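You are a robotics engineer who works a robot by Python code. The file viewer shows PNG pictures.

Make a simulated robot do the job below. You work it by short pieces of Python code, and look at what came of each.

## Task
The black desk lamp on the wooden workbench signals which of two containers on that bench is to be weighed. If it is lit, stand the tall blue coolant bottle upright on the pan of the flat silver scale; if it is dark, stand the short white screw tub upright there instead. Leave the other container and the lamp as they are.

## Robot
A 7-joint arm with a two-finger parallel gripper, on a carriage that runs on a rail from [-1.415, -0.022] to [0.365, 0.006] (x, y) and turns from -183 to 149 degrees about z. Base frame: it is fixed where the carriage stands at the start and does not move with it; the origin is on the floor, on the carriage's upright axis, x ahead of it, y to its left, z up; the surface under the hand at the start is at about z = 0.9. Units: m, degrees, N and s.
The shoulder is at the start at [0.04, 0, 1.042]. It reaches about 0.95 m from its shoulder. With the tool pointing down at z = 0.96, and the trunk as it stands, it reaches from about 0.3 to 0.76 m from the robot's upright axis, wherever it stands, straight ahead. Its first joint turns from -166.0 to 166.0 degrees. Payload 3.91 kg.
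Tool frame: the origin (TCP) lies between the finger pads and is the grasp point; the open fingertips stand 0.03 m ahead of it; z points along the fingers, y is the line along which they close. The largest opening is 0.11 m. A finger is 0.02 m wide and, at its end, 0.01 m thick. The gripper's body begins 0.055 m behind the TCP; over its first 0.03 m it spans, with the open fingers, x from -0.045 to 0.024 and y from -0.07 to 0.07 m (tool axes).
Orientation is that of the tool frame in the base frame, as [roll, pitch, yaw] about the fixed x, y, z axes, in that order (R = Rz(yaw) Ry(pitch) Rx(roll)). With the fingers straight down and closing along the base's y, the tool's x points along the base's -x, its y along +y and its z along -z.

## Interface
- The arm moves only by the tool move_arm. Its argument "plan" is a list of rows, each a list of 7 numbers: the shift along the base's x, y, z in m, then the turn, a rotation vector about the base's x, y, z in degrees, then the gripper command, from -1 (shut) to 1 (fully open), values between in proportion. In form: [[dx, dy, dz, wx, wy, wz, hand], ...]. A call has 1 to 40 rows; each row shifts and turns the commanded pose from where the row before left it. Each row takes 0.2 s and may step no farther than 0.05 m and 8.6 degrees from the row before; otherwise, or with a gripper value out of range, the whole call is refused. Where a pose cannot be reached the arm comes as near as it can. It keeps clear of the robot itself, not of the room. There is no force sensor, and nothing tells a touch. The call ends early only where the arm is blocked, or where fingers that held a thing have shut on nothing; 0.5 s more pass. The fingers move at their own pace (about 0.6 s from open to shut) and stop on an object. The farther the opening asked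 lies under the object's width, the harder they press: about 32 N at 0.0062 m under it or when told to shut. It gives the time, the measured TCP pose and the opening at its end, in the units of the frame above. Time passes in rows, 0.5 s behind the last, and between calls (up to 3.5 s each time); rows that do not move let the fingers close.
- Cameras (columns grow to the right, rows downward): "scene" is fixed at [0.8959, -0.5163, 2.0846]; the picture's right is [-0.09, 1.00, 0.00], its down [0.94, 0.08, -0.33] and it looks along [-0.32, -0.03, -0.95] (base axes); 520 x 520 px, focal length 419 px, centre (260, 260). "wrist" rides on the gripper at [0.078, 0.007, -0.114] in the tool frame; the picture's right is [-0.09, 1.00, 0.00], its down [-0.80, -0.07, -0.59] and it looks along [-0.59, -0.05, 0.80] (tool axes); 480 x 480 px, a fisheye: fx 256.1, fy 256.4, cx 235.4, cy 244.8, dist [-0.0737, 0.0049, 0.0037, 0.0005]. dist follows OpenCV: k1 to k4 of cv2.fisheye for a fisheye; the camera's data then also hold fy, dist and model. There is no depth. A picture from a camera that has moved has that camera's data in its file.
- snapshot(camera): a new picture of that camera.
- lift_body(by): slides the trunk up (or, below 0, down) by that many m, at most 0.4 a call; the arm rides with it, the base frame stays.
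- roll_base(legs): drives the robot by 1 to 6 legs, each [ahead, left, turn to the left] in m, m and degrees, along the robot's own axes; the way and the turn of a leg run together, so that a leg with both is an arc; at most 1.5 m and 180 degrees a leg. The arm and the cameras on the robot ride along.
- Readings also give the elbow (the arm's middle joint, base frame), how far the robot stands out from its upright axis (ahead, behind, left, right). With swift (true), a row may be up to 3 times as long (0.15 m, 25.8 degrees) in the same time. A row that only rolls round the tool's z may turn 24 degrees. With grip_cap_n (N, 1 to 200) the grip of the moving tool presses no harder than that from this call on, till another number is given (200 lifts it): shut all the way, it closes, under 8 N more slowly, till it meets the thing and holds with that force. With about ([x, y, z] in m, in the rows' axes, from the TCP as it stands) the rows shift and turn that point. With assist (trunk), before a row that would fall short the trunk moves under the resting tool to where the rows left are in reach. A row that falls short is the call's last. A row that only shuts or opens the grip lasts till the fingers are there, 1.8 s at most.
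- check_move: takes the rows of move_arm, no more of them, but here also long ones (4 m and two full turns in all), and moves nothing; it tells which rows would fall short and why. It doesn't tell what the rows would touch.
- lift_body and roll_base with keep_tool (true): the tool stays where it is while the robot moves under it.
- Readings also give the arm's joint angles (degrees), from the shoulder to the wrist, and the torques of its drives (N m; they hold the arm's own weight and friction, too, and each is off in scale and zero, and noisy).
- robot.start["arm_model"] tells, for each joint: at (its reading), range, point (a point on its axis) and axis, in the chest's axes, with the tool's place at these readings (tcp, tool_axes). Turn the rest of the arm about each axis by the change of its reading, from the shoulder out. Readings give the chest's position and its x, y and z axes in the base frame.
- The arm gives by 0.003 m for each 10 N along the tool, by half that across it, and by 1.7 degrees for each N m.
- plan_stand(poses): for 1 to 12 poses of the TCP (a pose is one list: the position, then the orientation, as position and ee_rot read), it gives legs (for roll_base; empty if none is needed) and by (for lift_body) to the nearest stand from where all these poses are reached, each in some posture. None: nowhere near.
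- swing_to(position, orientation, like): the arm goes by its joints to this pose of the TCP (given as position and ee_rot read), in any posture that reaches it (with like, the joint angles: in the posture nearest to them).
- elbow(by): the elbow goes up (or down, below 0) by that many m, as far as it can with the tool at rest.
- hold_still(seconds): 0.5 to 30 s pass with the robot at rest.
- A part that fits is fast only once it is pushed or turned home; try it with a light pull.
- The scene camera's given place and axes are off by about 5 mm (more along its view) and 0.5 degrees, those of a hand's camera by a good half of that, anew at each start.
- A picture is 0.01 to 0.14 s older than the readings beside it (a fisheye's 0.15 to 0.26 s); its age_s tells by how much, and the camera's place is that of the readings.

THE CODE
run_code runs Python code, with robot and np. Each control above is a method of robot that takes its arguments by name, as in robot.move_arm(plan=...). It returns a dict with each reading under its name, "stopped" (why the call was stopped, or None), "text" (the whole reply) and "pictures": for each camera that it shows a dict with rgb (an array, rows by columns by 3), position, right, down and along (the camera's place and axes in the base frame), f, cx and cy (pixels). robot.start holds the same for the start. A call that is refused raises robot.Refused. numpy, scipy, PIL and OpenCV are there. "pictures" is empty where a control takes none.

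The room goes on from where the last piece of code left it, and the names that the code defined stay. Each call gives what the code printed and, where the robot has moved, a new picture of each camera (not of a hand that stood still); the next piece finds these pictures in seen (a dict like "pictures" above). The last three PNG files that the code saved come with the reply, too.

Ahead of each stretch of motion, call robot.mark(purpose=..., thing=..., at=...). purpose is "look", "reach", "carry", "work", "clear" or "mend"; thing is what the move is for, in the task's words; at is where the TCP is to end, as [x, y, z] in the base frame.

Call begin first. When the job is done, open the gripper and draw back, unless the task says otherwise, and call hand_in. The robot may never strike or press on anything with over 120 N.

Request:
begin()

```text
The code runs in /workdir/runs/start0.
clock: 0.0
position: [0.134, -0.2972, 1.1794]
ee_rot: [-179.9, 0.0, 179.9]
opening: 0.11
joint angles: [64.2, -13.1, -6.9, 114.6, -1.6, 78.3, -70.5]
joint torques: [0.09, -6.05, -0.68, -8.58, -0.02, 0.01, -0.05]
elbow: [0.0114, 0.0417, 1.4209]
trunk travel left (down, up): [-0.487, 0.103]
robot x, y, heading: [0.0021, 0.0007, -0.0]
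stands out: [0.577, 1.627, 0.224, 0.368]
chest position: [0.0005, 0.0003, 1.0412]
chest axes: [[1.0, 0.0, 0.0], [0.0, 1.0, 0.0], [0.0, 0.0, 1.0]]
at 0 s; pictures: scene, wrist
```

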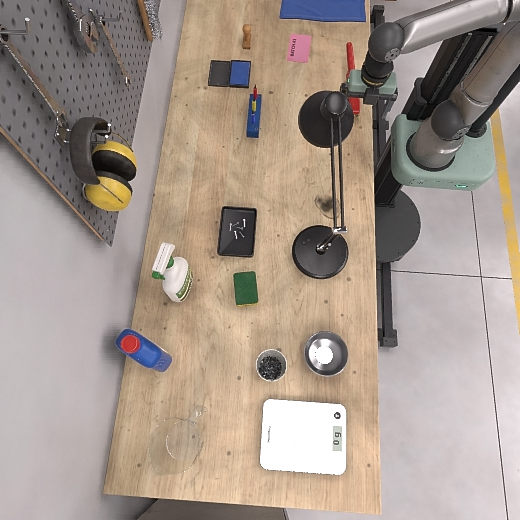

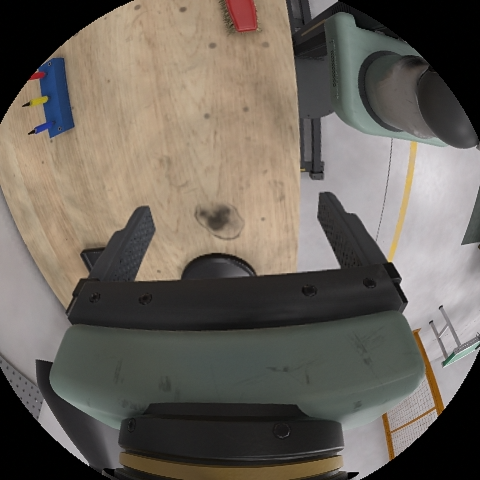

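```python
from PIL import Image
import cv2
S=robot.start
for k,v in S.items():
    if k not in('pictures','text'): print(k,v)
for k,p in S['pictures'].items():
    print(k,{a:b for a,b in p.items() if a!='rgb'})
im=Image.fromarray(S['pictures']['scene']['rgb'])
im.resize((1300,1300),Image.LANCZOS).save('scene_big.png')
im.crop((270,30,430,290)).resize((800,1300),Image.LANCZOS).save('lamp.png')
im.crop((220,310,380,490)).resize((1120,1260),Image.LANCZOS).save('tub.png')
```

```text
stopped None
clock 0.0
position [0.134, -0.2972, 1.1794]
ee_rot [-179.9, 0.0, 179.9]
opening 0.11
joint angles [64.2, -13.1, -6.9, 114.6, -1.6, 78.3, -70.5]
joint torques [0.09, -6.05, -0.68, -8.58, -0.02, 0.01, -0.05]
elbow [0.0114, 0.0417, 1.4209]
trunk travel left (down, up) [-0.487, 0.103]
robot x, y, heading [0.0021, 0.0007, -0.0]
stands out [0.577, 1.627, 0.224, 0.368]
chest position [0.0005, 0.0003, 1.0412]
chest axes [[1.0, 0.0, 0.0], [0.0, 1.0, 0.0], [0.0, 0.0, 1.0]]
arm_model {'at': [64.19, -13.08, -6.87, 114.64, -1.59, 78.28, -70.48], 'range': [[-164.0, 164.0], [-84.0, 118.0], [-147.0, 147.0], [2.0, 147.0], [-164.0, 164.0], [-115.0, 115.0], [-172.0, 172.0]], 'point': [[0.04, 0.0, -0.16], [0.04, 0.0, 0.0], [0.0288, 0.0232, 0.111], [0.0144, 0.0426, 0.3786], [0.0535, -0.0714, 0.3924], [0.1333, -0.2975, 0.343], [0.1333, -0.2976, 0.273]], 'axis': [[0.0, 0.0, -1.0], [0.9003, 0.4353, 0.0], [-0.0985, 0.2038, 0.974], [0.9445, 0.3274, 0.0271], [0.3259, -0.9236, -0.2018], [0.943, 0.3328, -0.0001], [0.0003, -0.0012, -1.0]], 'slides': [False, False, False, False, False, False, False], 'tcp': [0.1333, -0.2977, 0.138], 'tool_axes': [[-1.0, 0.0014, -0.0003], [0.0014, 1.0, -0.0012], [0.0003, -0.0012, -1.0]]}
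scene {'position': array([ 0.8959, -0.5163,  2.0846]), 'right': array([-0.0865,  0.9962,  0.    ]), 'down': array([ 0.942 ,  0.0818, -0.3255]), 'along': array([-0.3243, -0.0282, -0.9455]), 'f': 418.6, 'cx': 260.0, 'cy': 260.0, 'age_s': 0.032}
wrist {'position': array([ 0.0552, -0.2908,  1.2914]), 'right': array([ 0.0891,  0.996 , -0.0011]), 'down': array([ 0.8007, -0.0709,  0.5948]), 'along': array([ 0.5925, -0.0539, -0.8039]), 'f': 256.1, 'cx': 235.4, 'cy': 244.8, 'fy': 256.4, 'dist': array([-0.0737,  0.0049,  0.0037,  0.0005]), 'model': 'fisheye', 'age_s': 0.227}
at 0 s; pictures: scene_big.png, lamp.png, tub.png
```

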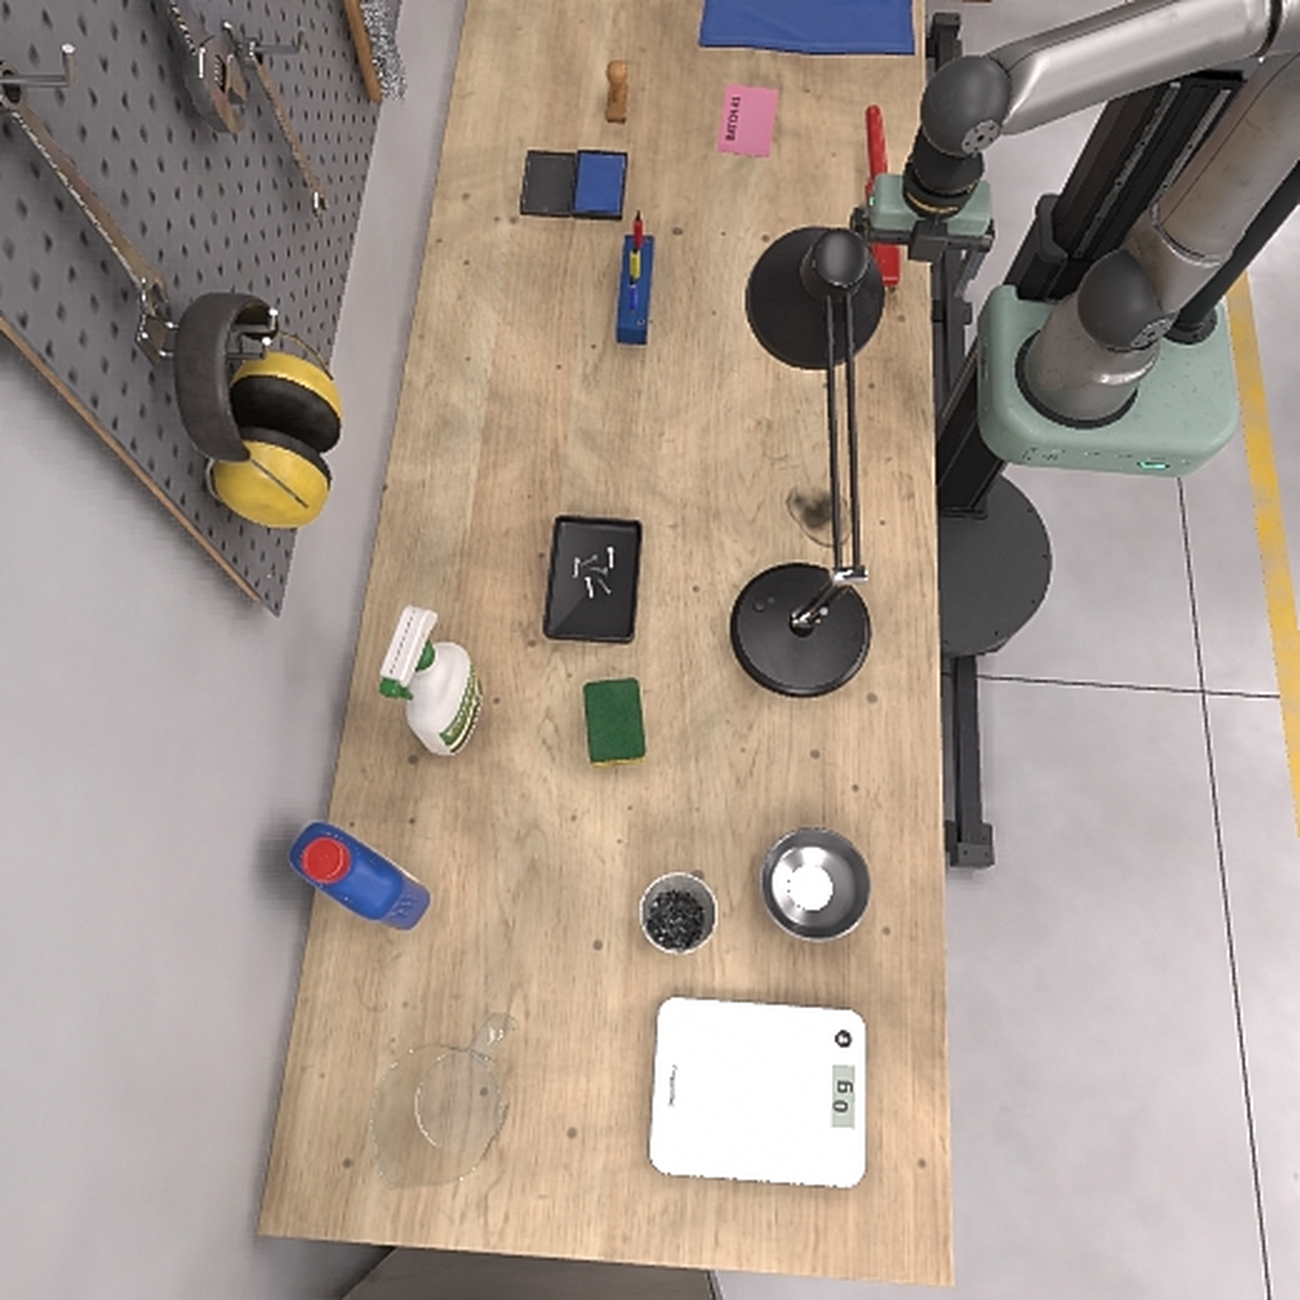

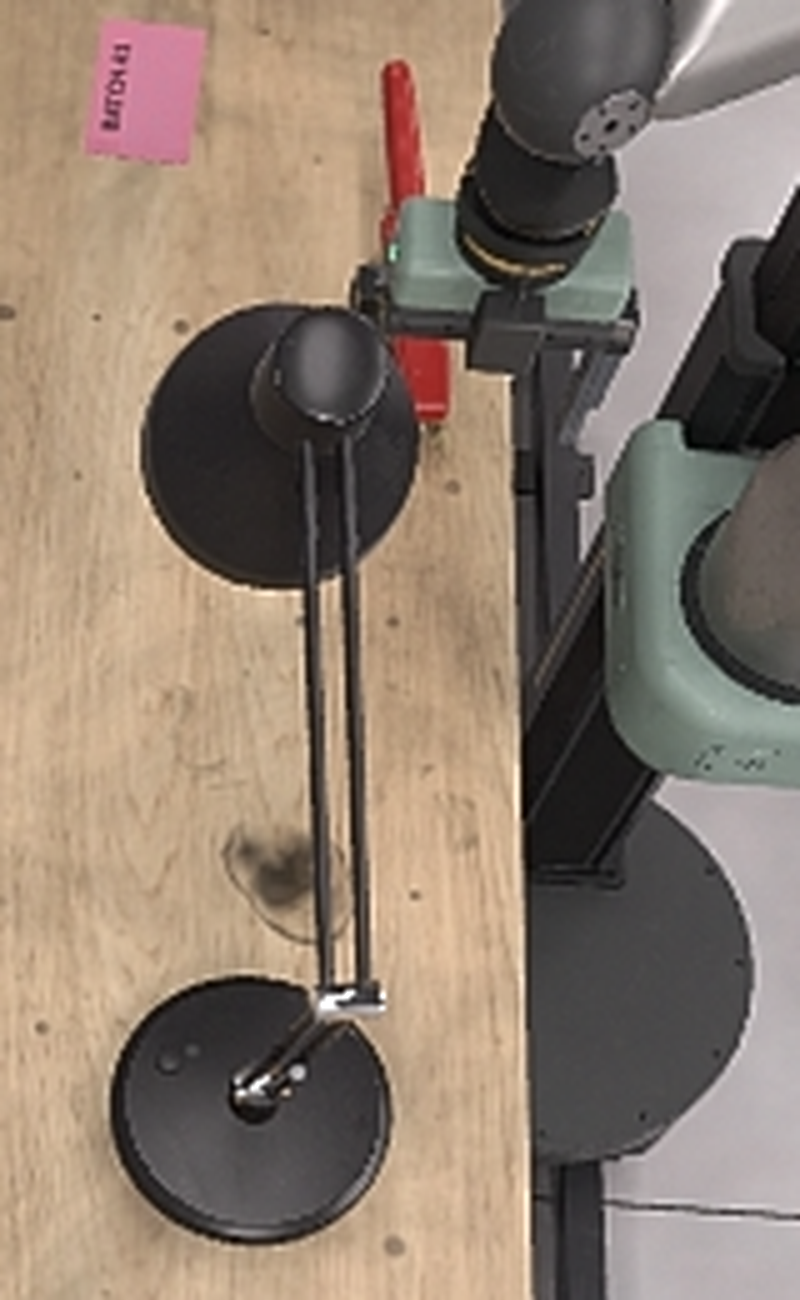

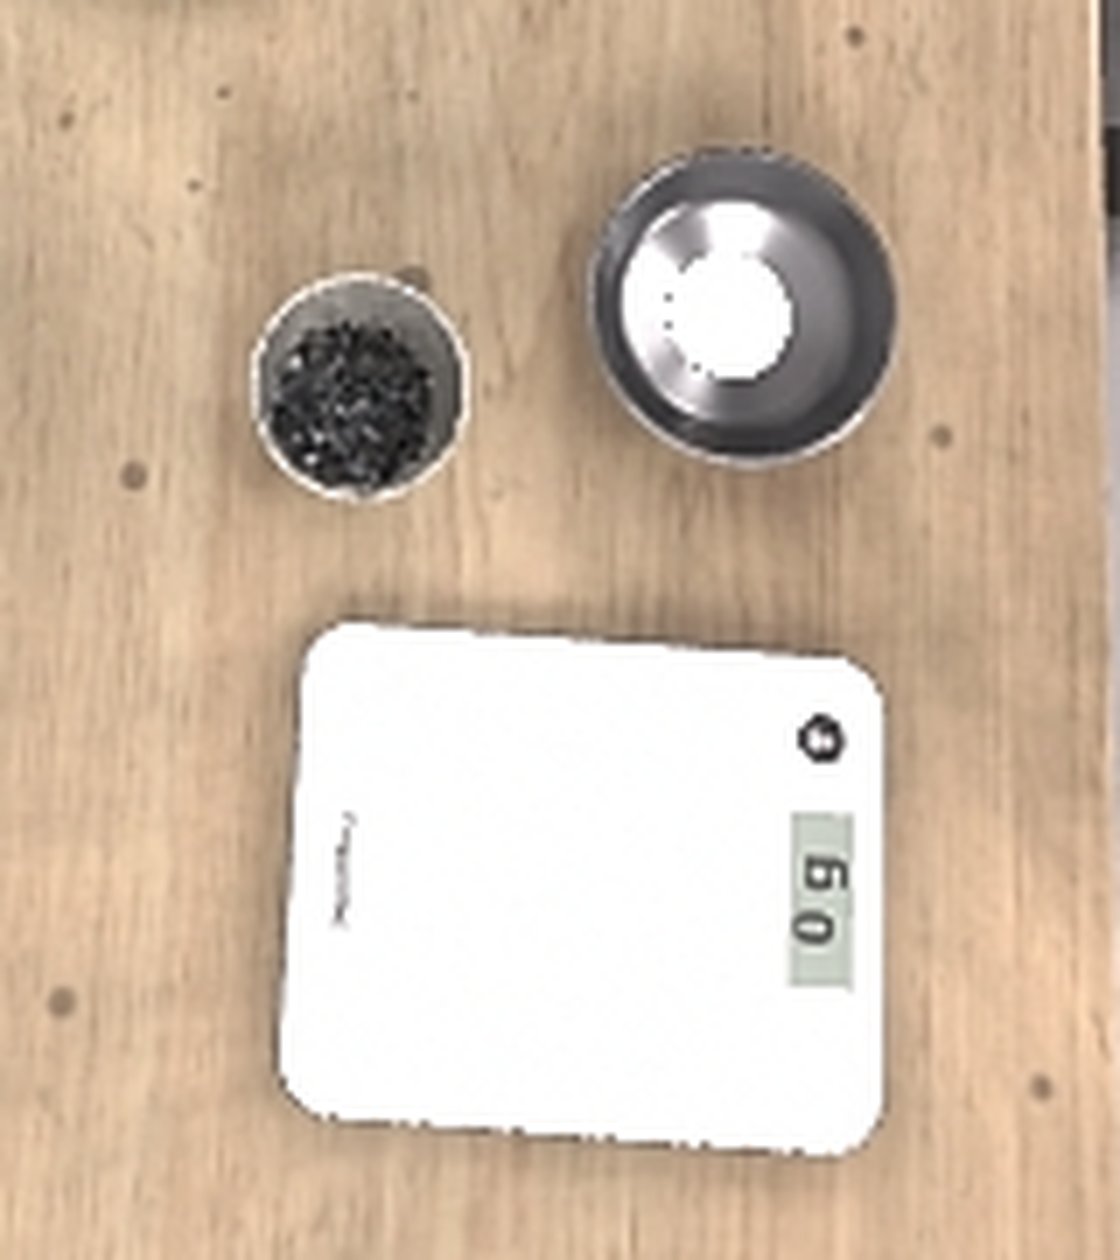

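```python
def ray(p,u,v):
    if p.get('model')=='fisheye':
        xd=(u-p['cx'])/p['f']; yd=(v-p['cy'])/p['fy']; rd=np.hypot(xd,yd); k=p['dist']; th=rd
        for _ in range(30):
            f=th*(1+k[0]*th**2+k[1]*th**4+k[2]*th**6+k[3]*th**8)-rd
            df=1+3*k[0]*th**2+5*k[1]*th**4+7*k[2]*th**6+9*k[3]*th**8
            th-=f/df
        c=np.array([np.sin(th)*xd/max(rd,1e-9),np.sin(th)*yd/max(rd,1e-9),np.cos(th)])
    else:
        c=np.array([(u-p['cx'])/p['f'],(v-p['cy'])/p['f'],1.])
    d=c[0]*np.array(p['right'])+c[1]*np.array(p['down'])+c[2]*np.array(p['along'])
    return np.array(p['position']),d/np.linalg.norm(d)
def onz(p,u,v,z):
    o,d=ray(p,u,v); return o+d*(z-o[2])/d[2]
def proj(p,X):
    X=np.atleast_2d(X)-np.array(p['position'])
    x=X@p['right'];y=X@p['down'];z=X@p['along']
    if p.get('model')=='fisheye':
        r=np.hypot(x,y);th=np.arctan2(r,z);k=p['dist']
        td=th*(1+k[0]*th**2+k[1]*th**4+k[2]*th**6+k[3]*th**8)
        return np.c_[p['cx']+p['f']*td*x/r,p['cy']+p['fy']*td*y/r]
    return np.c_[p['cx']+p['f']*x/z,p['cy']+p['f']*y/z]
def tri(*obs):
    A=np.zeros((3,3));b=np.zeros(3);R=[]
    for p,u,v in obs:
        o,d=ray(p,u,v);M=np.eye(3)-np.outer(d,d);A+=M;b+=M@o;R.append((o,M))
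    X=np.linalg.solve(A,b)
    return X.round(4),[round(float(np.linalg.norm(M@(X-o))),4) for o,M in R]
sc=S['pictures']['scene'];wr=S['pictures']['wrist']
np.set_printoptions(precision=4,suppress=True)
for n,(u,v),zs in [('lampbase',(320,251),[.9,.92]),('shade rim c',(326,119),[1.1,1.2,1.25,1.3]),('shade top',(336,104),[1.25,1.3,1.35,1.4]),('lamp elbow',(340,230),[1.2,1.25,1.3,1.35]),('tub',(271,365),[.9,.95,.98,1.0]),('bowl',(326,353.5),[.95]),('scale',(303,437),[.92]),('bottle',(158,360),[.9]),('stain',(326,206),[.9])]:
    for z in zs: print(n,onz(sc,u,v,z))
print('stain wrist',onz(wr,220,217,.9))
print(tri((sc,326,205),(wr,220,217)))
print(ray(wr,40,365),ray(wr,60,430))
Image.fromarray(wr['rgb']).resize((1200,1200),Image.LANCZOS).save('w.png')
im.crop((285,215,355,285)).resize((980,980),Image.BICUBIC).save('base.png')
```

```text
lampbase [ 0.4453 -0.3739  0.9   ]
lampbase [ 0.453  -0.3763  0.92  ]
shade rim c [ 0.1241 -0.397   1.1   ]
shade rim c [ 0.2025 -0.4091  1.2   ]
shade rim c [ 0.2416 -0.4151  1.25  ]
shade rim c [ 0.2808 -0.4212  1.3   ]
shade top [ 0.1961 -0.3926  1.25  ]
shade top [ 0.238 -0.4    1.3  ]
shade top [ 0.28   -0.4074  1.35  ]
shade top [ 0.3219 -0.4148  1.4   ]
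lamp elbow [ 0.5042 -0.3663  1.2   ]
lamp elbow [ 0.5263 -0.3748  1.25  ]
lamp elbow [ 0.5485 -0.3833  1.3   ]
lamp elbow [ 0.5706 -0.3918  1.35  ]
tub [ 0.7918 -0.495   0.9   ]
tub [ 0.7962 -0.4959  0.95  ]
tub [ 0.7988 -0.4964  0.98  ]
tub [ 0.8006 -0.4968  1.    ]
bowl [ 0.7538 -0.3523  0.95  ]
scale [ 0.9659 -0.3994  0.92  ]
bottle [ 0.8054 -0.8073  0.9   ]
stain [ 0.2935 -0.3612  0.9   ]
stain wrist [ 0.2804 -0.3388  0.9   ]
(array([ 0.2855, -0.35  ,  0.887 ]), [0.0099, 0.0099])
(array([ 0.0552, -0.2908,  1.2914]), array([ 0.6232, -0.7529, -0.2116])) (array([ 0.0552, -0.2908,  1.2914]), array([ 0.7397, -0.6729, -0.0045]))
at 0 s; pictures: w.png, base.png
```

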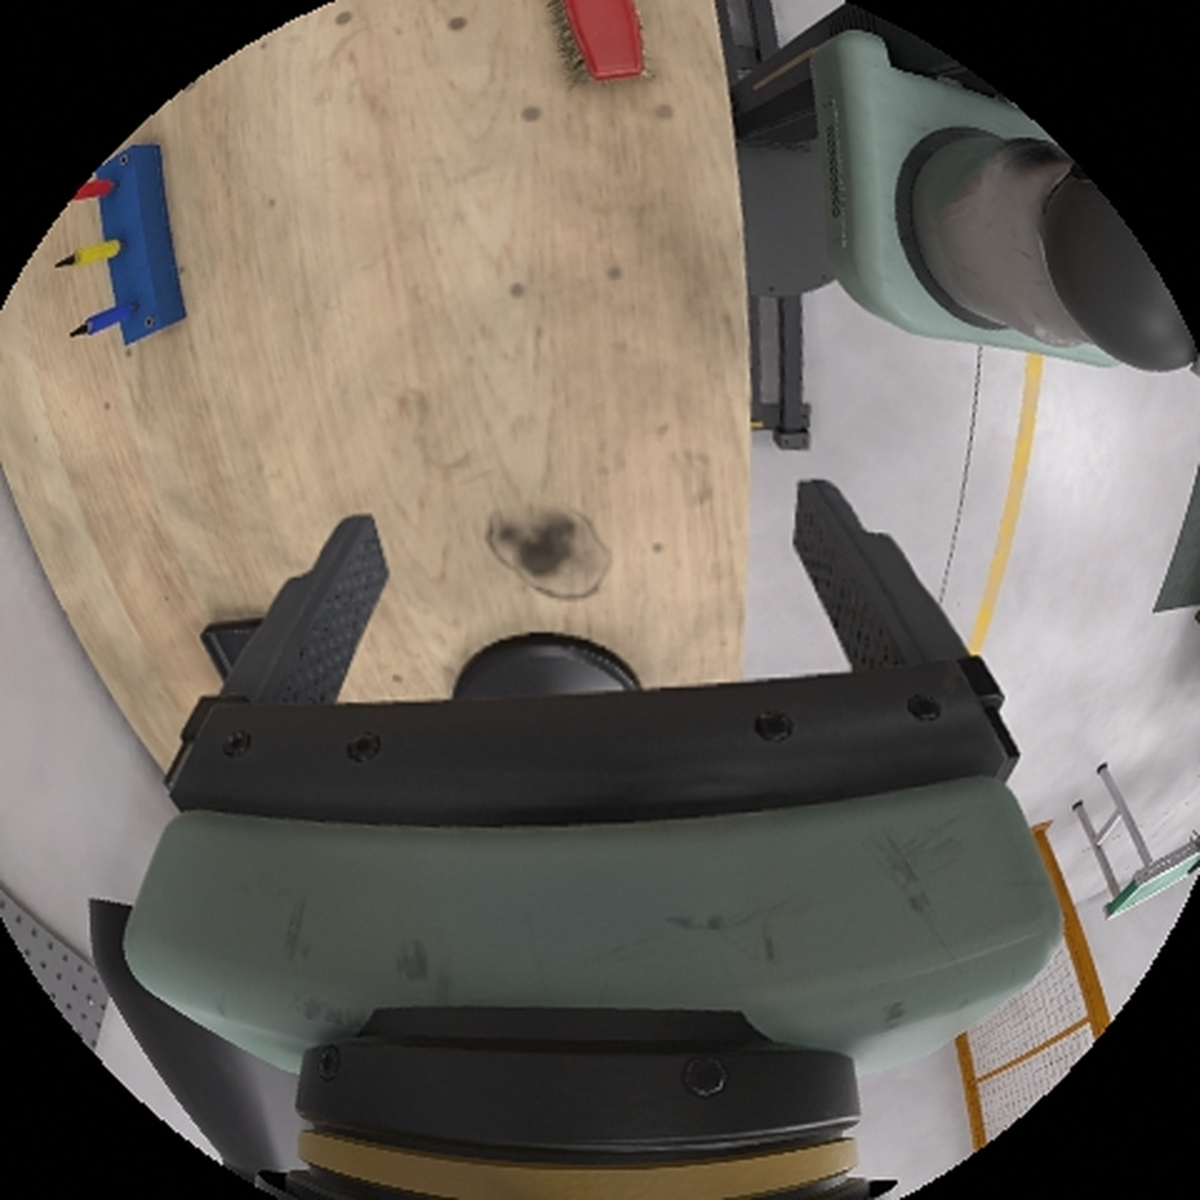

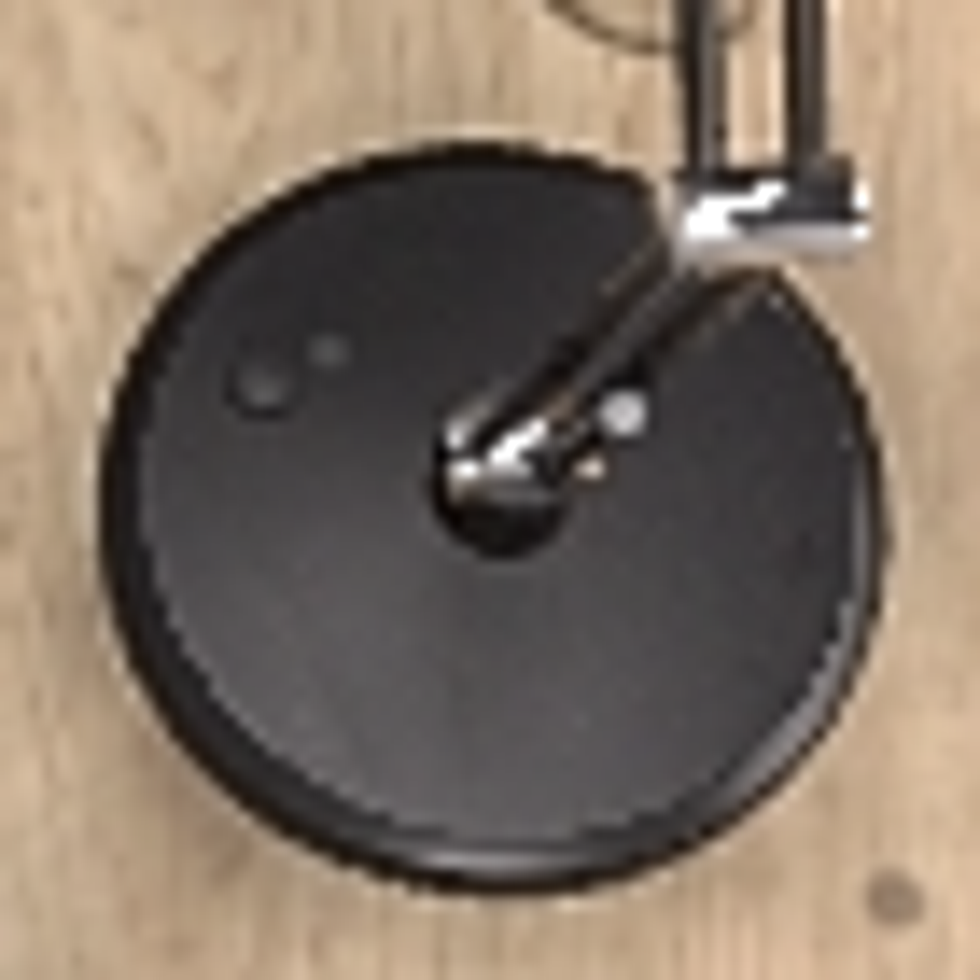

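```python
from scipy.spatial.transform import Rotation as Rot
from PIL import ImageDraw
def Rtool(r): return Rot.from_euler('xyz',r['ee_rot'],degrees=True).as_matrix()
R0=Rtool(S);P0=np.array(S['position'])
tips=np.array([[x,y,0.03] for y in(-.055,.055) for x in (-.01,0,.01)])
print(proj(wr,P0+tips@R0.T))
# top-down rectified views of the bench
def rect(p,z,x0,x1,y0,y1,s=0.001):
    xs=np.arange(x0,x1,s);ys=np.arange(y0,y1,s)
    X,Y=np.meshgrid(xs,ys,indexing='ij')
    uv=proj(p,np.c_[X.ravel(),Y.ravel(),np.full(X.size,z)]).astype(np.float32)
    return cv2.remap(np.ascontiguousarray(p['rgb']),uv[:,0].reshape(X.shape)-.5,uv[:,1].reshape(X.shape)-.5,cv2.INTER_CUBIC)
a=rect(sc,.9,-.15,.6,-.8,-.15);b=rect(wr,.9,-.15,.6,-.8,-.15)
Image.fromarray(np.hstack([a,b])).save('rect.png')
g=cv2.GaussianBlur(sc['rgb'].astype(np.float32).mean(2),(0,0),2)
Image.fromarray(cv2.applyColorMap(np.clip((g-120)*3,0,255).astype(np.uint8),cv2.COLORMAP_JET)[:,:,::-1]).resize((1040,1040)).save('lum.png')
print(proj(sc,[[.24,-.415,.9],[.12,-.43,.9]]))
```

```text
[[158.3579 231.7119]
 [154.8176 219.3758]
 [151.2513 206.3864]
 [319.1133 219.8695]
 [320.3143 206.8559]
 [321.3936 193.1472]]
[[309.6225 189.4982]
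 [306.8018 156.5901]]
at 0 s; pictures: rect.png, lum.png
```

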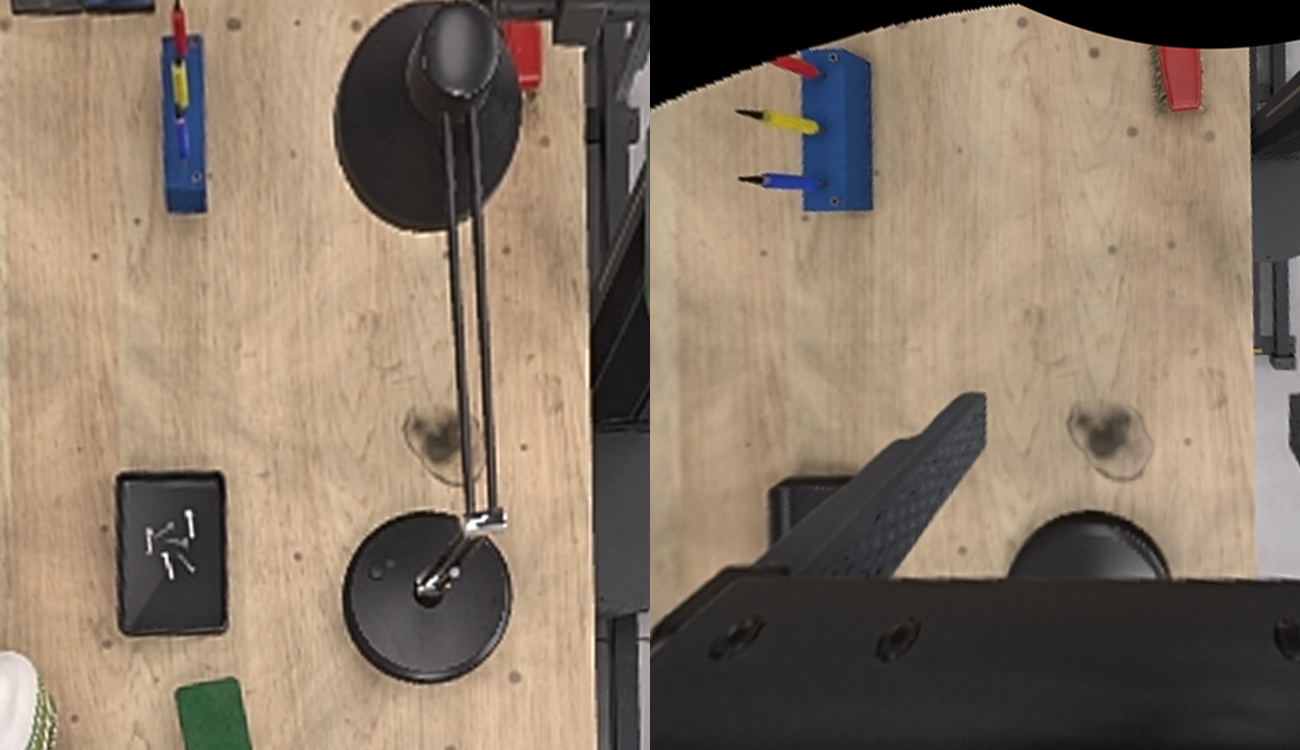

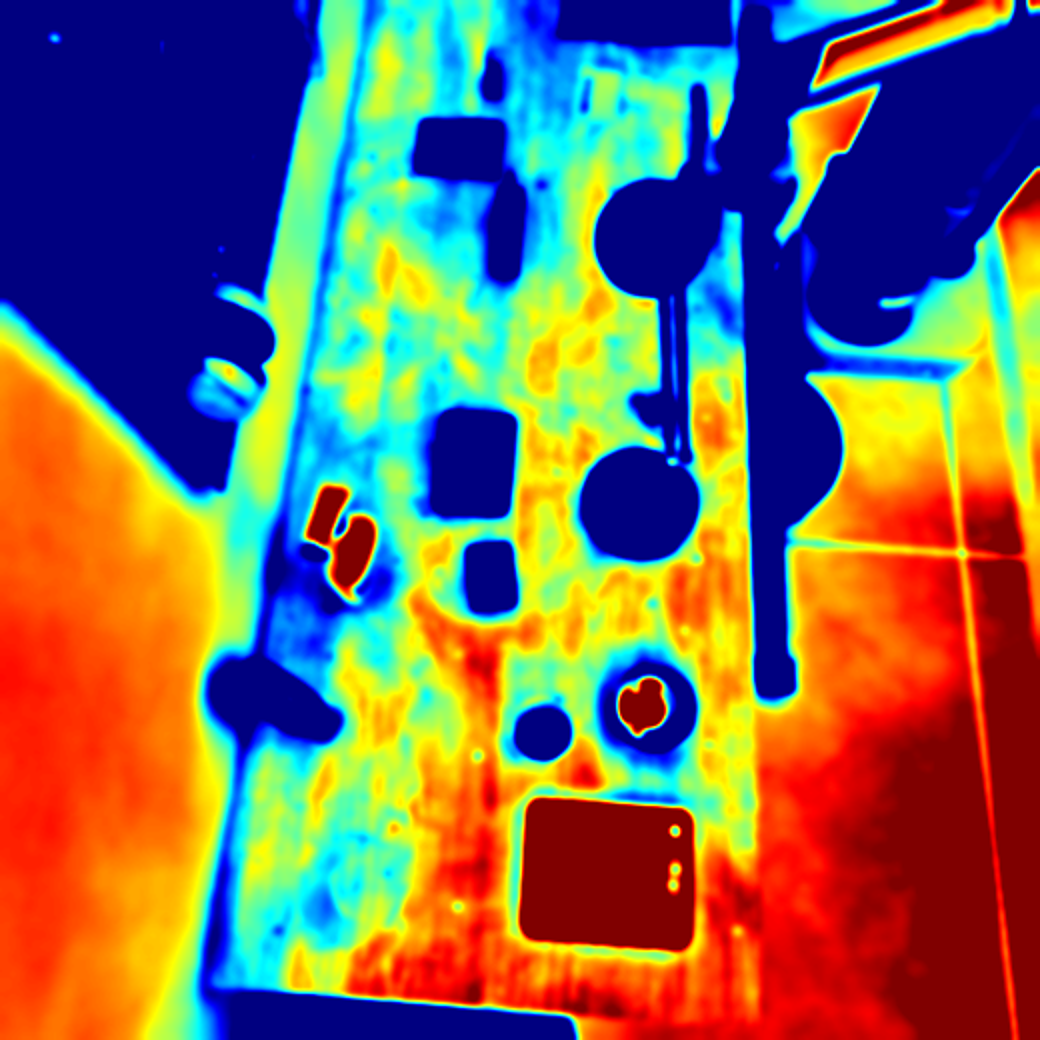

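```python
Rdown=np.array([[-1,0,0],[0,1,0],[0,0,-1.]])
def Rg(yaw,tilt=0): return Rot.from_euler('z',yaw,degrees=True).as_matrix()@Rot.from_euler('y',-tilt,degrees=True).as_matrix()@Rdown
def pose(p,R): return list(map(float,p))+list(map(float,Rot.from_matrix(R).as_euler('xyz',degrees=True)))
print(Rg(-40,15))
for tilt in (0,15):
    r=robot.plan_stand(poses=[pose(p,Rg(-40,tilt)) for p in [(.797,-.49,1.08),(.797,-.49,.95),(.963,-.42,.97),(.963,-.42,1.06)]])
    print(tilt,r['text'])
AM=S['arm_model']
def fk(q,chest):
    T=np.eye(4);pts=[]
    for i in range(7):
        a=np.array(AM['axis'][i]);a/=np.linalg.norm(a);p=np.array(AM['point'][i])
        pts.append(T[:3,:3]@p+T[:3,3]+chest)
        Ri=Rot.from_rotvec(a*np.radians(q[i]-AM['at'][i])).as_matrix()
        Ti=np.eye(4);Ti[:3,:3]=Ri;Ti[:3,3]=p-Ri@p;T=T@Ti
    return np.array(pts),T[:3,:3]@np.array(AM['tcp'])+T[:3,3]+chest,T[:3,:3]@np.array(AM['tool_axes']).T
for q4 in (2,10,20,30,40,60,114.6):
    q=list(AM['at']);q[3]=q4;pts,_,_=fk(q,np.zeros(3));print(q4,np.linalg.norm(pts[5]-pts[1]))
# shade rim
for z in (1.2,1.23,1.25,1.27):
    P=np.array([onz(sc,u,v,z) for u,v in [(298.5,121),(327,147.5),(353.8,117),(329,90.5),(306,139),(346,138),(308,99)]])
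    A=np.c_[2*P[:,:2],np.ones(len(P))];s=np.linalg.lstsq(A,(P[:,:2]**2).sum(1),rcond=None)[0]
    rr=np.sqrt(s[2]+s[0]**2+s[1]**2); w=onz(wr,36,360,z)
    print(z,s[:2],rr,w,np.linalg.norm(w[:2]-s[:2]))
```

```text
[[-0.7399  0.6428  0.1983]
 [ 0.6209  0.766  -0.1664]
 [-0.2588  0.     -0.9659]]
0 legs: None
by: None
15 legs: [[0.36, 0.0055, 0.0]]
by: 0.1
2 0.7412384716984698
10 0.7438080754717821
20 0.7419280028500711
30 0.7344054643783958
40 0.7212978376420646
60 0.6787691539893561
114.6 0.46373296345650994
1.2 [ 0.2007 -0.4091] 0.07794840332374318 [ 0.3071 -0.6091  1.2   ] 0.22652508266586704
1.23 [ 0.2243 -0.4127] 0.07530488975861323 [ 0.2244 -0.5046  1.23  ] 0.09186742846558335
1.25 [ 0.24   -0.4152] 0.0735425473818624 [ 0.1693 -0.435   1.25  ] 0.07340781299082094
1.27 [ 0.2557 -0.4176] 0.07178020500511247 [ 0.1142 -0.3653  1.27  ] 0.15087472607066316
at 0 s; pictures: scene, wrist
```

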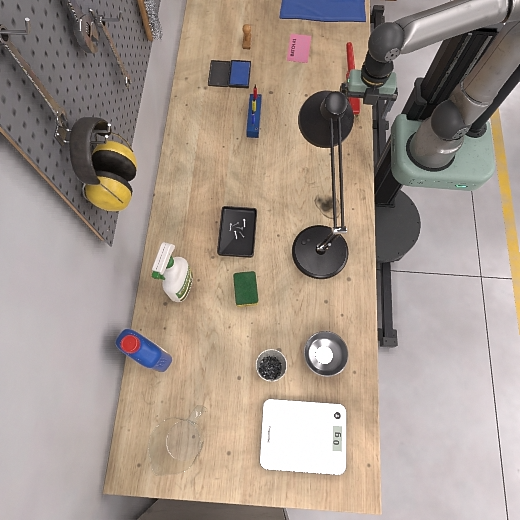

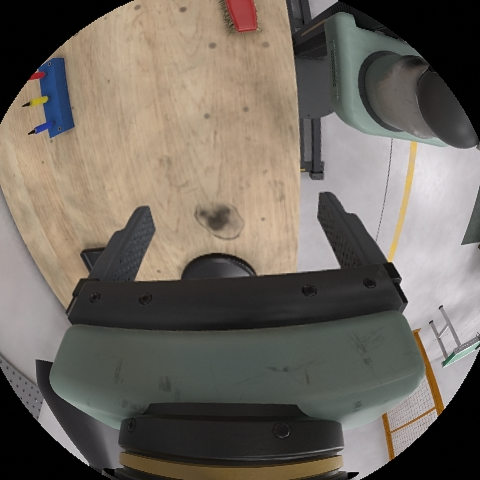

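```python
from math import comb
def bez(C,t):
    C=np.array(C,float);n=len(C)-1
    return sum(comb(n,i)*np.outer((1-t)**(n-i)*t**i,C[i]) for i in range(n+1))
def rows(C,Ra,Rb,hand,n,rs=(0,1)):
    tt=np.linspace(0,1,600);B=bez(C,tt);L=np.r_[0,np.cumsum(np.linalg.norm(np.diff(B,axis=0),axis=1))]
    u=np.linspace(0,1,n+1);s=.25*u+.75*(3*u**2-2*u**3)
    P=np.c_[[np.interp(s*L[-1],L,B[:,i]) for i in range(3)]].T
    w=Rot.from_matrix(Rb@Ra.T).as_rotvec(degrees=True)
    f=np.clip((s-rs[0])/(rs[1]-rs[0]),0,1)
    return [[*map(float,P[i+1]-P[i]),*map(float,w*(f[i+1]-f[i])),float(hand)] for i in range(n)]
RG=Rg(-45,20)
P1=np.array([.33,-.18,1.16])
plan1=rows([P0,[.125,-.19,1.179],[.19,-.175,1.175],P1],R0,RG,1,11,rs=(.2,1))
print(np.array(plan1))
print(robot.check_move(plan=plan1)['text'])
sh=np.array([.358,.0056,0])
ext=[];p=P1
for q in [(.76,-.45,1.09),(.797,-.49,.95),(.81,-.49,1.04),(.963,-.42,1.04),(.963,-.42,.97)]:
    q=np.array(q)-sh;ext.append([*map(float,q-p),0,0,0,1]);p=q
print(robot.check_move(plan=plan1+ext)['text'])
# clearance of the hand's box to the shade
box=np.array([[x,y,z] for x in np.linspace(-.045,.024,5) for y in(-.07,.07) for z in(-.055,-.085,-.11)])
p=P0.copy();R=R0.copy()
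for r in [[0]*7]+plan1:
    p=p+r[:3];R=Rot.from_rotvec(r[3:6],degrees=True).as_matrix()@R
    W=p+box@R.T;print(p,round(np.min(np.linalg.norm(W[:,:2]-[.24,-.41],axis=1))-.074,3))
```

```text
[[-0.0007  0.011  -0.0001 -0.     -0.     -0.      1.    ]
 [ 0.0003  0.0193 -0.0002 -0.     -0.     -0.      1.    ]
 [ 0.0045  0.0254 -0.0005 -0.0496 -0.1213 -0.2836  1.    ]
 [ 0.0142  0.0266 -0.0013 -1.0805 -2.639  -6.1736  1.    ]
 [ 0.0264  0.0196 -0.0024 -1.1791 -2.8797 -6.7367  1.    ]
 [ 0.0324  0.0102 -0.003  -1.212  -2.96   -6.9244  1.    ]
 [ 0.0328  0.0044 -0.0031 -1.1791 -2.8797 -6.7367  1.    ]
 [ 0.0303  0.0014 -0.003  -1.0805 -2.639  -6.1736  1.    ]
 [ 0.0257  0.0001 -0.0026 -0.9163 -2.2378 -5.235   1.    ]
 [ 0.0192 -0.0004 -0.002  -0.6863 -1.6761 -3.921   1.    ]
 [ 0.0109 -0.0004 -0.0012 -0.3906 -0.954  -2.2317  1.    ]]
every row is in reach
every row is in reach
[ 0.134  -0.2972  1.1794] 0.001
[ 0.1333 -0.2862  1.1793] 0.008
[ 0.1336 -0.2669  1.1792] 0.022
[ 0.138  -0.2415  1.1786] 0.04
[ 0.1523 -0.2149  1.1773] 0.059
[ 0.1787 -0.1953  1.1749] 0.071
[ 0.2111 -0.1851  1.172 ] 0.076
[ 0.2439 -0.1807  1.1688] 0.08
[ 0.2741 -0.1793  1.1658] 0.085
[ 0.2998 -0.1792  1.1632] 0.091
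[ 0.3191 -0.1796  1.1612] 0.096
[ 0.33 -0.18  1.16] 0.1
at 0 s; pictures: scene, wrist
```

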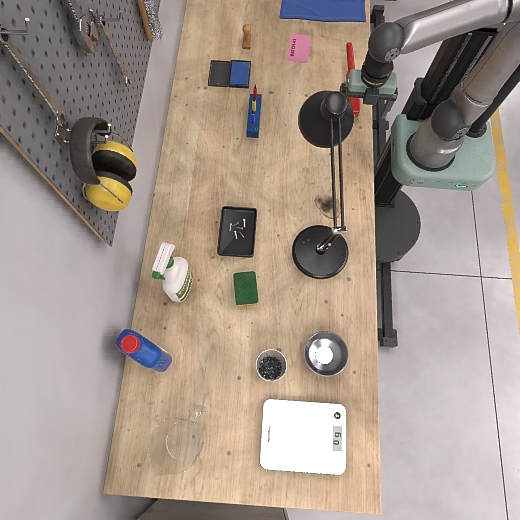

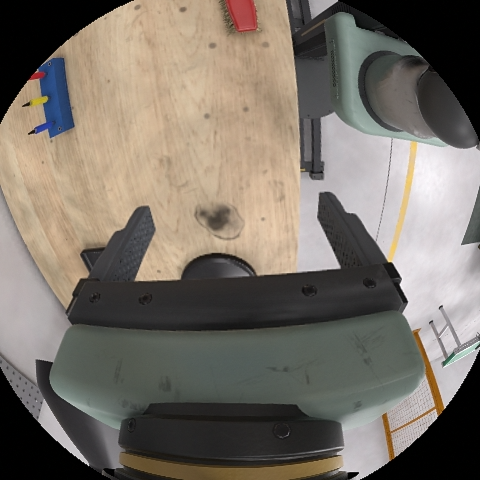

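```python
robot.mark(purpose='reach',thing='short white screw tub',at=P1.tolist())
r1=robot.move_arm(plan=plan1);print(r1['text'])
```

```text
clock: 3.3
position: [0.3306, -0.1821, 1.1616]
ee_rot: [-180.0, 20.0, 135.3]
opening: 0.11
joint angles: [90.7, -29.0, 42.5, 124.1, 23.9, 59.2, -12.8]
joint torques: [-0.4, 0.79, -4.82, -8.21, 0.17, -0.47, -0.08]
elbow: [0.0679, 0.1556, 1.3887]
joints allow a turn about the tool's z of: [230.0, -190.0]
trunk travel left (down, up): [-0.487, 0.103]
robot x, y, heading: [0.0021, 0.0007, -0.0]
stands out: [0.577, 1.627, 0.239, 0.241]
chest position: [0.0005, 0.0003, 1.0416]
chest axes: [[1.0, 0.0, 0.0], [0.0, 1.0, 0.0], [0.0, 0.0, 1.0]]
at 3 s; pictures: scene, wrist
```

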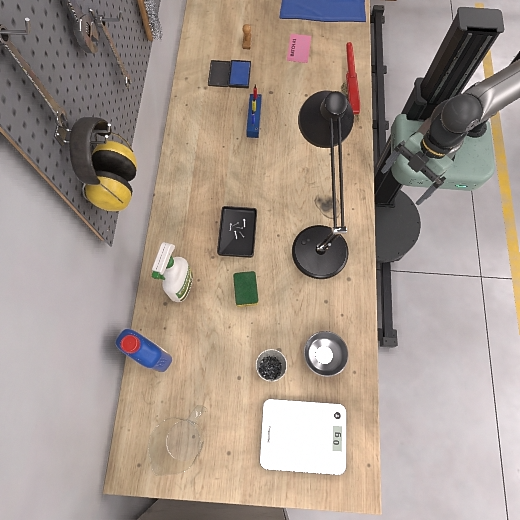

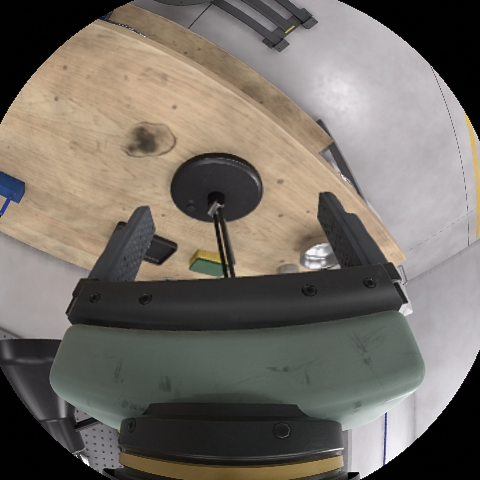

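```python
w1=seen['wrist'];s1=seen['scene']
print(w1['position'])
Image.fromarray(w1['rgb']).crop((0,310,130,470)).resize((780,960),Image.BICUBIC).rotate(180).save('shade.png')
robot.mark(purpose='reach',thing='short white screw tub',at=[.688,-.176,1.16])
r2=robot.roll_base(legs=[[.357,.0055,0]]);print(r2['text'])
```

```text
[ 0.2545 -0.0978  1.2412]
clock: 5.9
position: [0.6809, -0.1758, 1.1608]
ee_rot: [-180.0, 20.2, 135.3]
opening: 0.11
joint angles: [90.7, -29.0, 42.5, 124.1, 23.9, 59.2, -12.8]
joint torques: [0.4, 1.81, -4.4, -8.64, 0.01, -0.34, -0.01]
elbow: [0.4206, 0.1644, 1.3865]
trunk travel left (down, up): [-0.487, 0.103]
robot x, y, heading: [0.348, 0.0065, 0.1]
stands out: [0.389, 1.979, 0.239, 0.241]
chest position: [0.3515, 0.0046, 1.0417]
chest axes: [[1.0, -0.0016, 0.0001], [0.0016, 1.0, 0.0], [-0.0001, 0.0, 1.0]]
at 6 s; pictures: scene, wrist, shade.png
```

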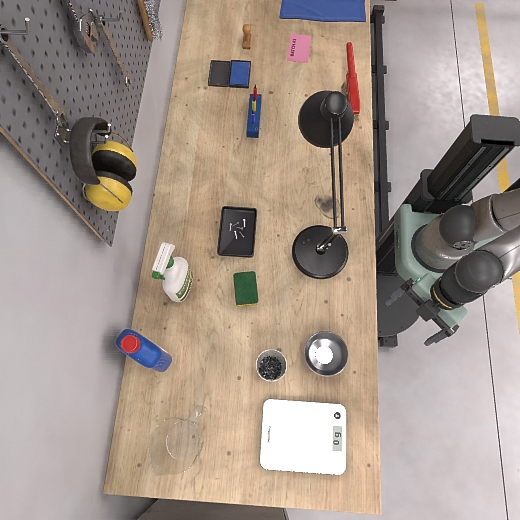

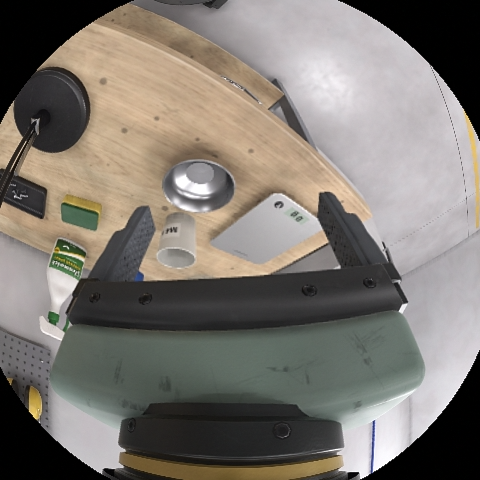

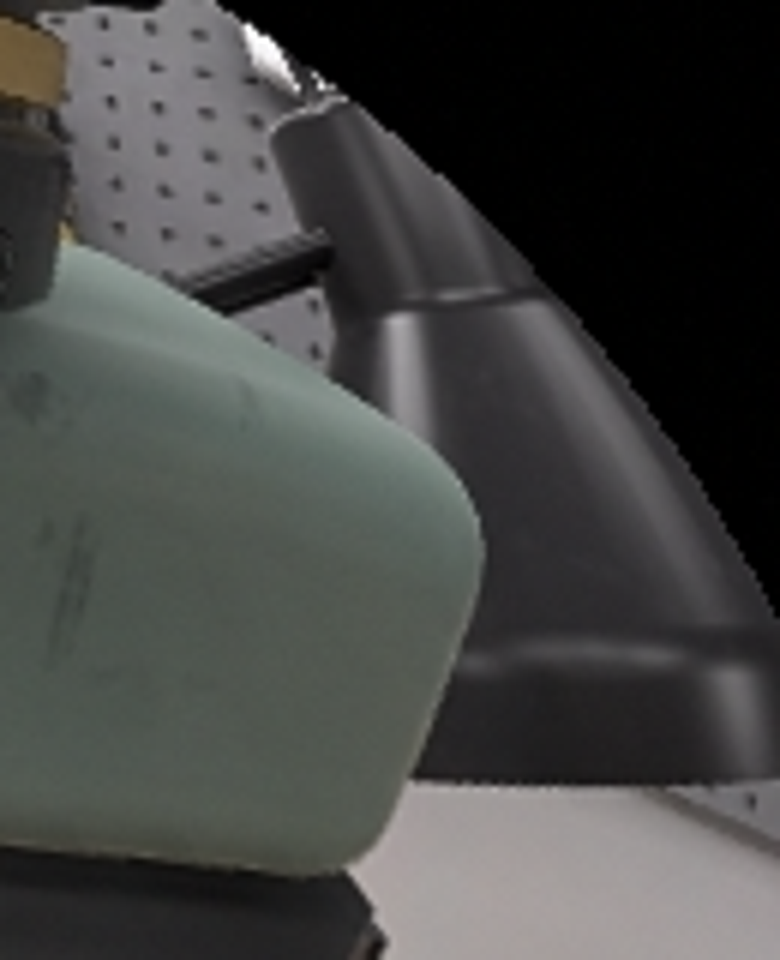

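```python
w2=seen['wrist'];s2=seen['scene']
def zoom(p,box,k,name,pts=None):
    I=Image.fromarray(p['rgb']).crop(box).resize(((box[2]-box[0])*k,(box[3]-box[1])*k),Image.BICUBIC)
    if pts is not None:
        D=ImageDraw.Draw(I)
        for u,v in pts:
            x,y=(u-box[0])*k,(v-box[1])*k;D.ellipse([x-1.5,y-1.5,x+1.5,y+1.5],fill=(255,0,0))
    I.save(name)
zoom(w2,(140,150,340,280),7,'z.png')
a=rect(s2,.9,.3,1.15,-.7,-.15);b=rect(w2,.9,.3,1.15,-.7,-.15)
Image.fromarray(np.hstack([a,b])).save('rect.png')
print(w2['position'])
```

```text
[ 0.6065 -0.0917  1.2403]
at 6 s; pictures: z.png, rect.png
```

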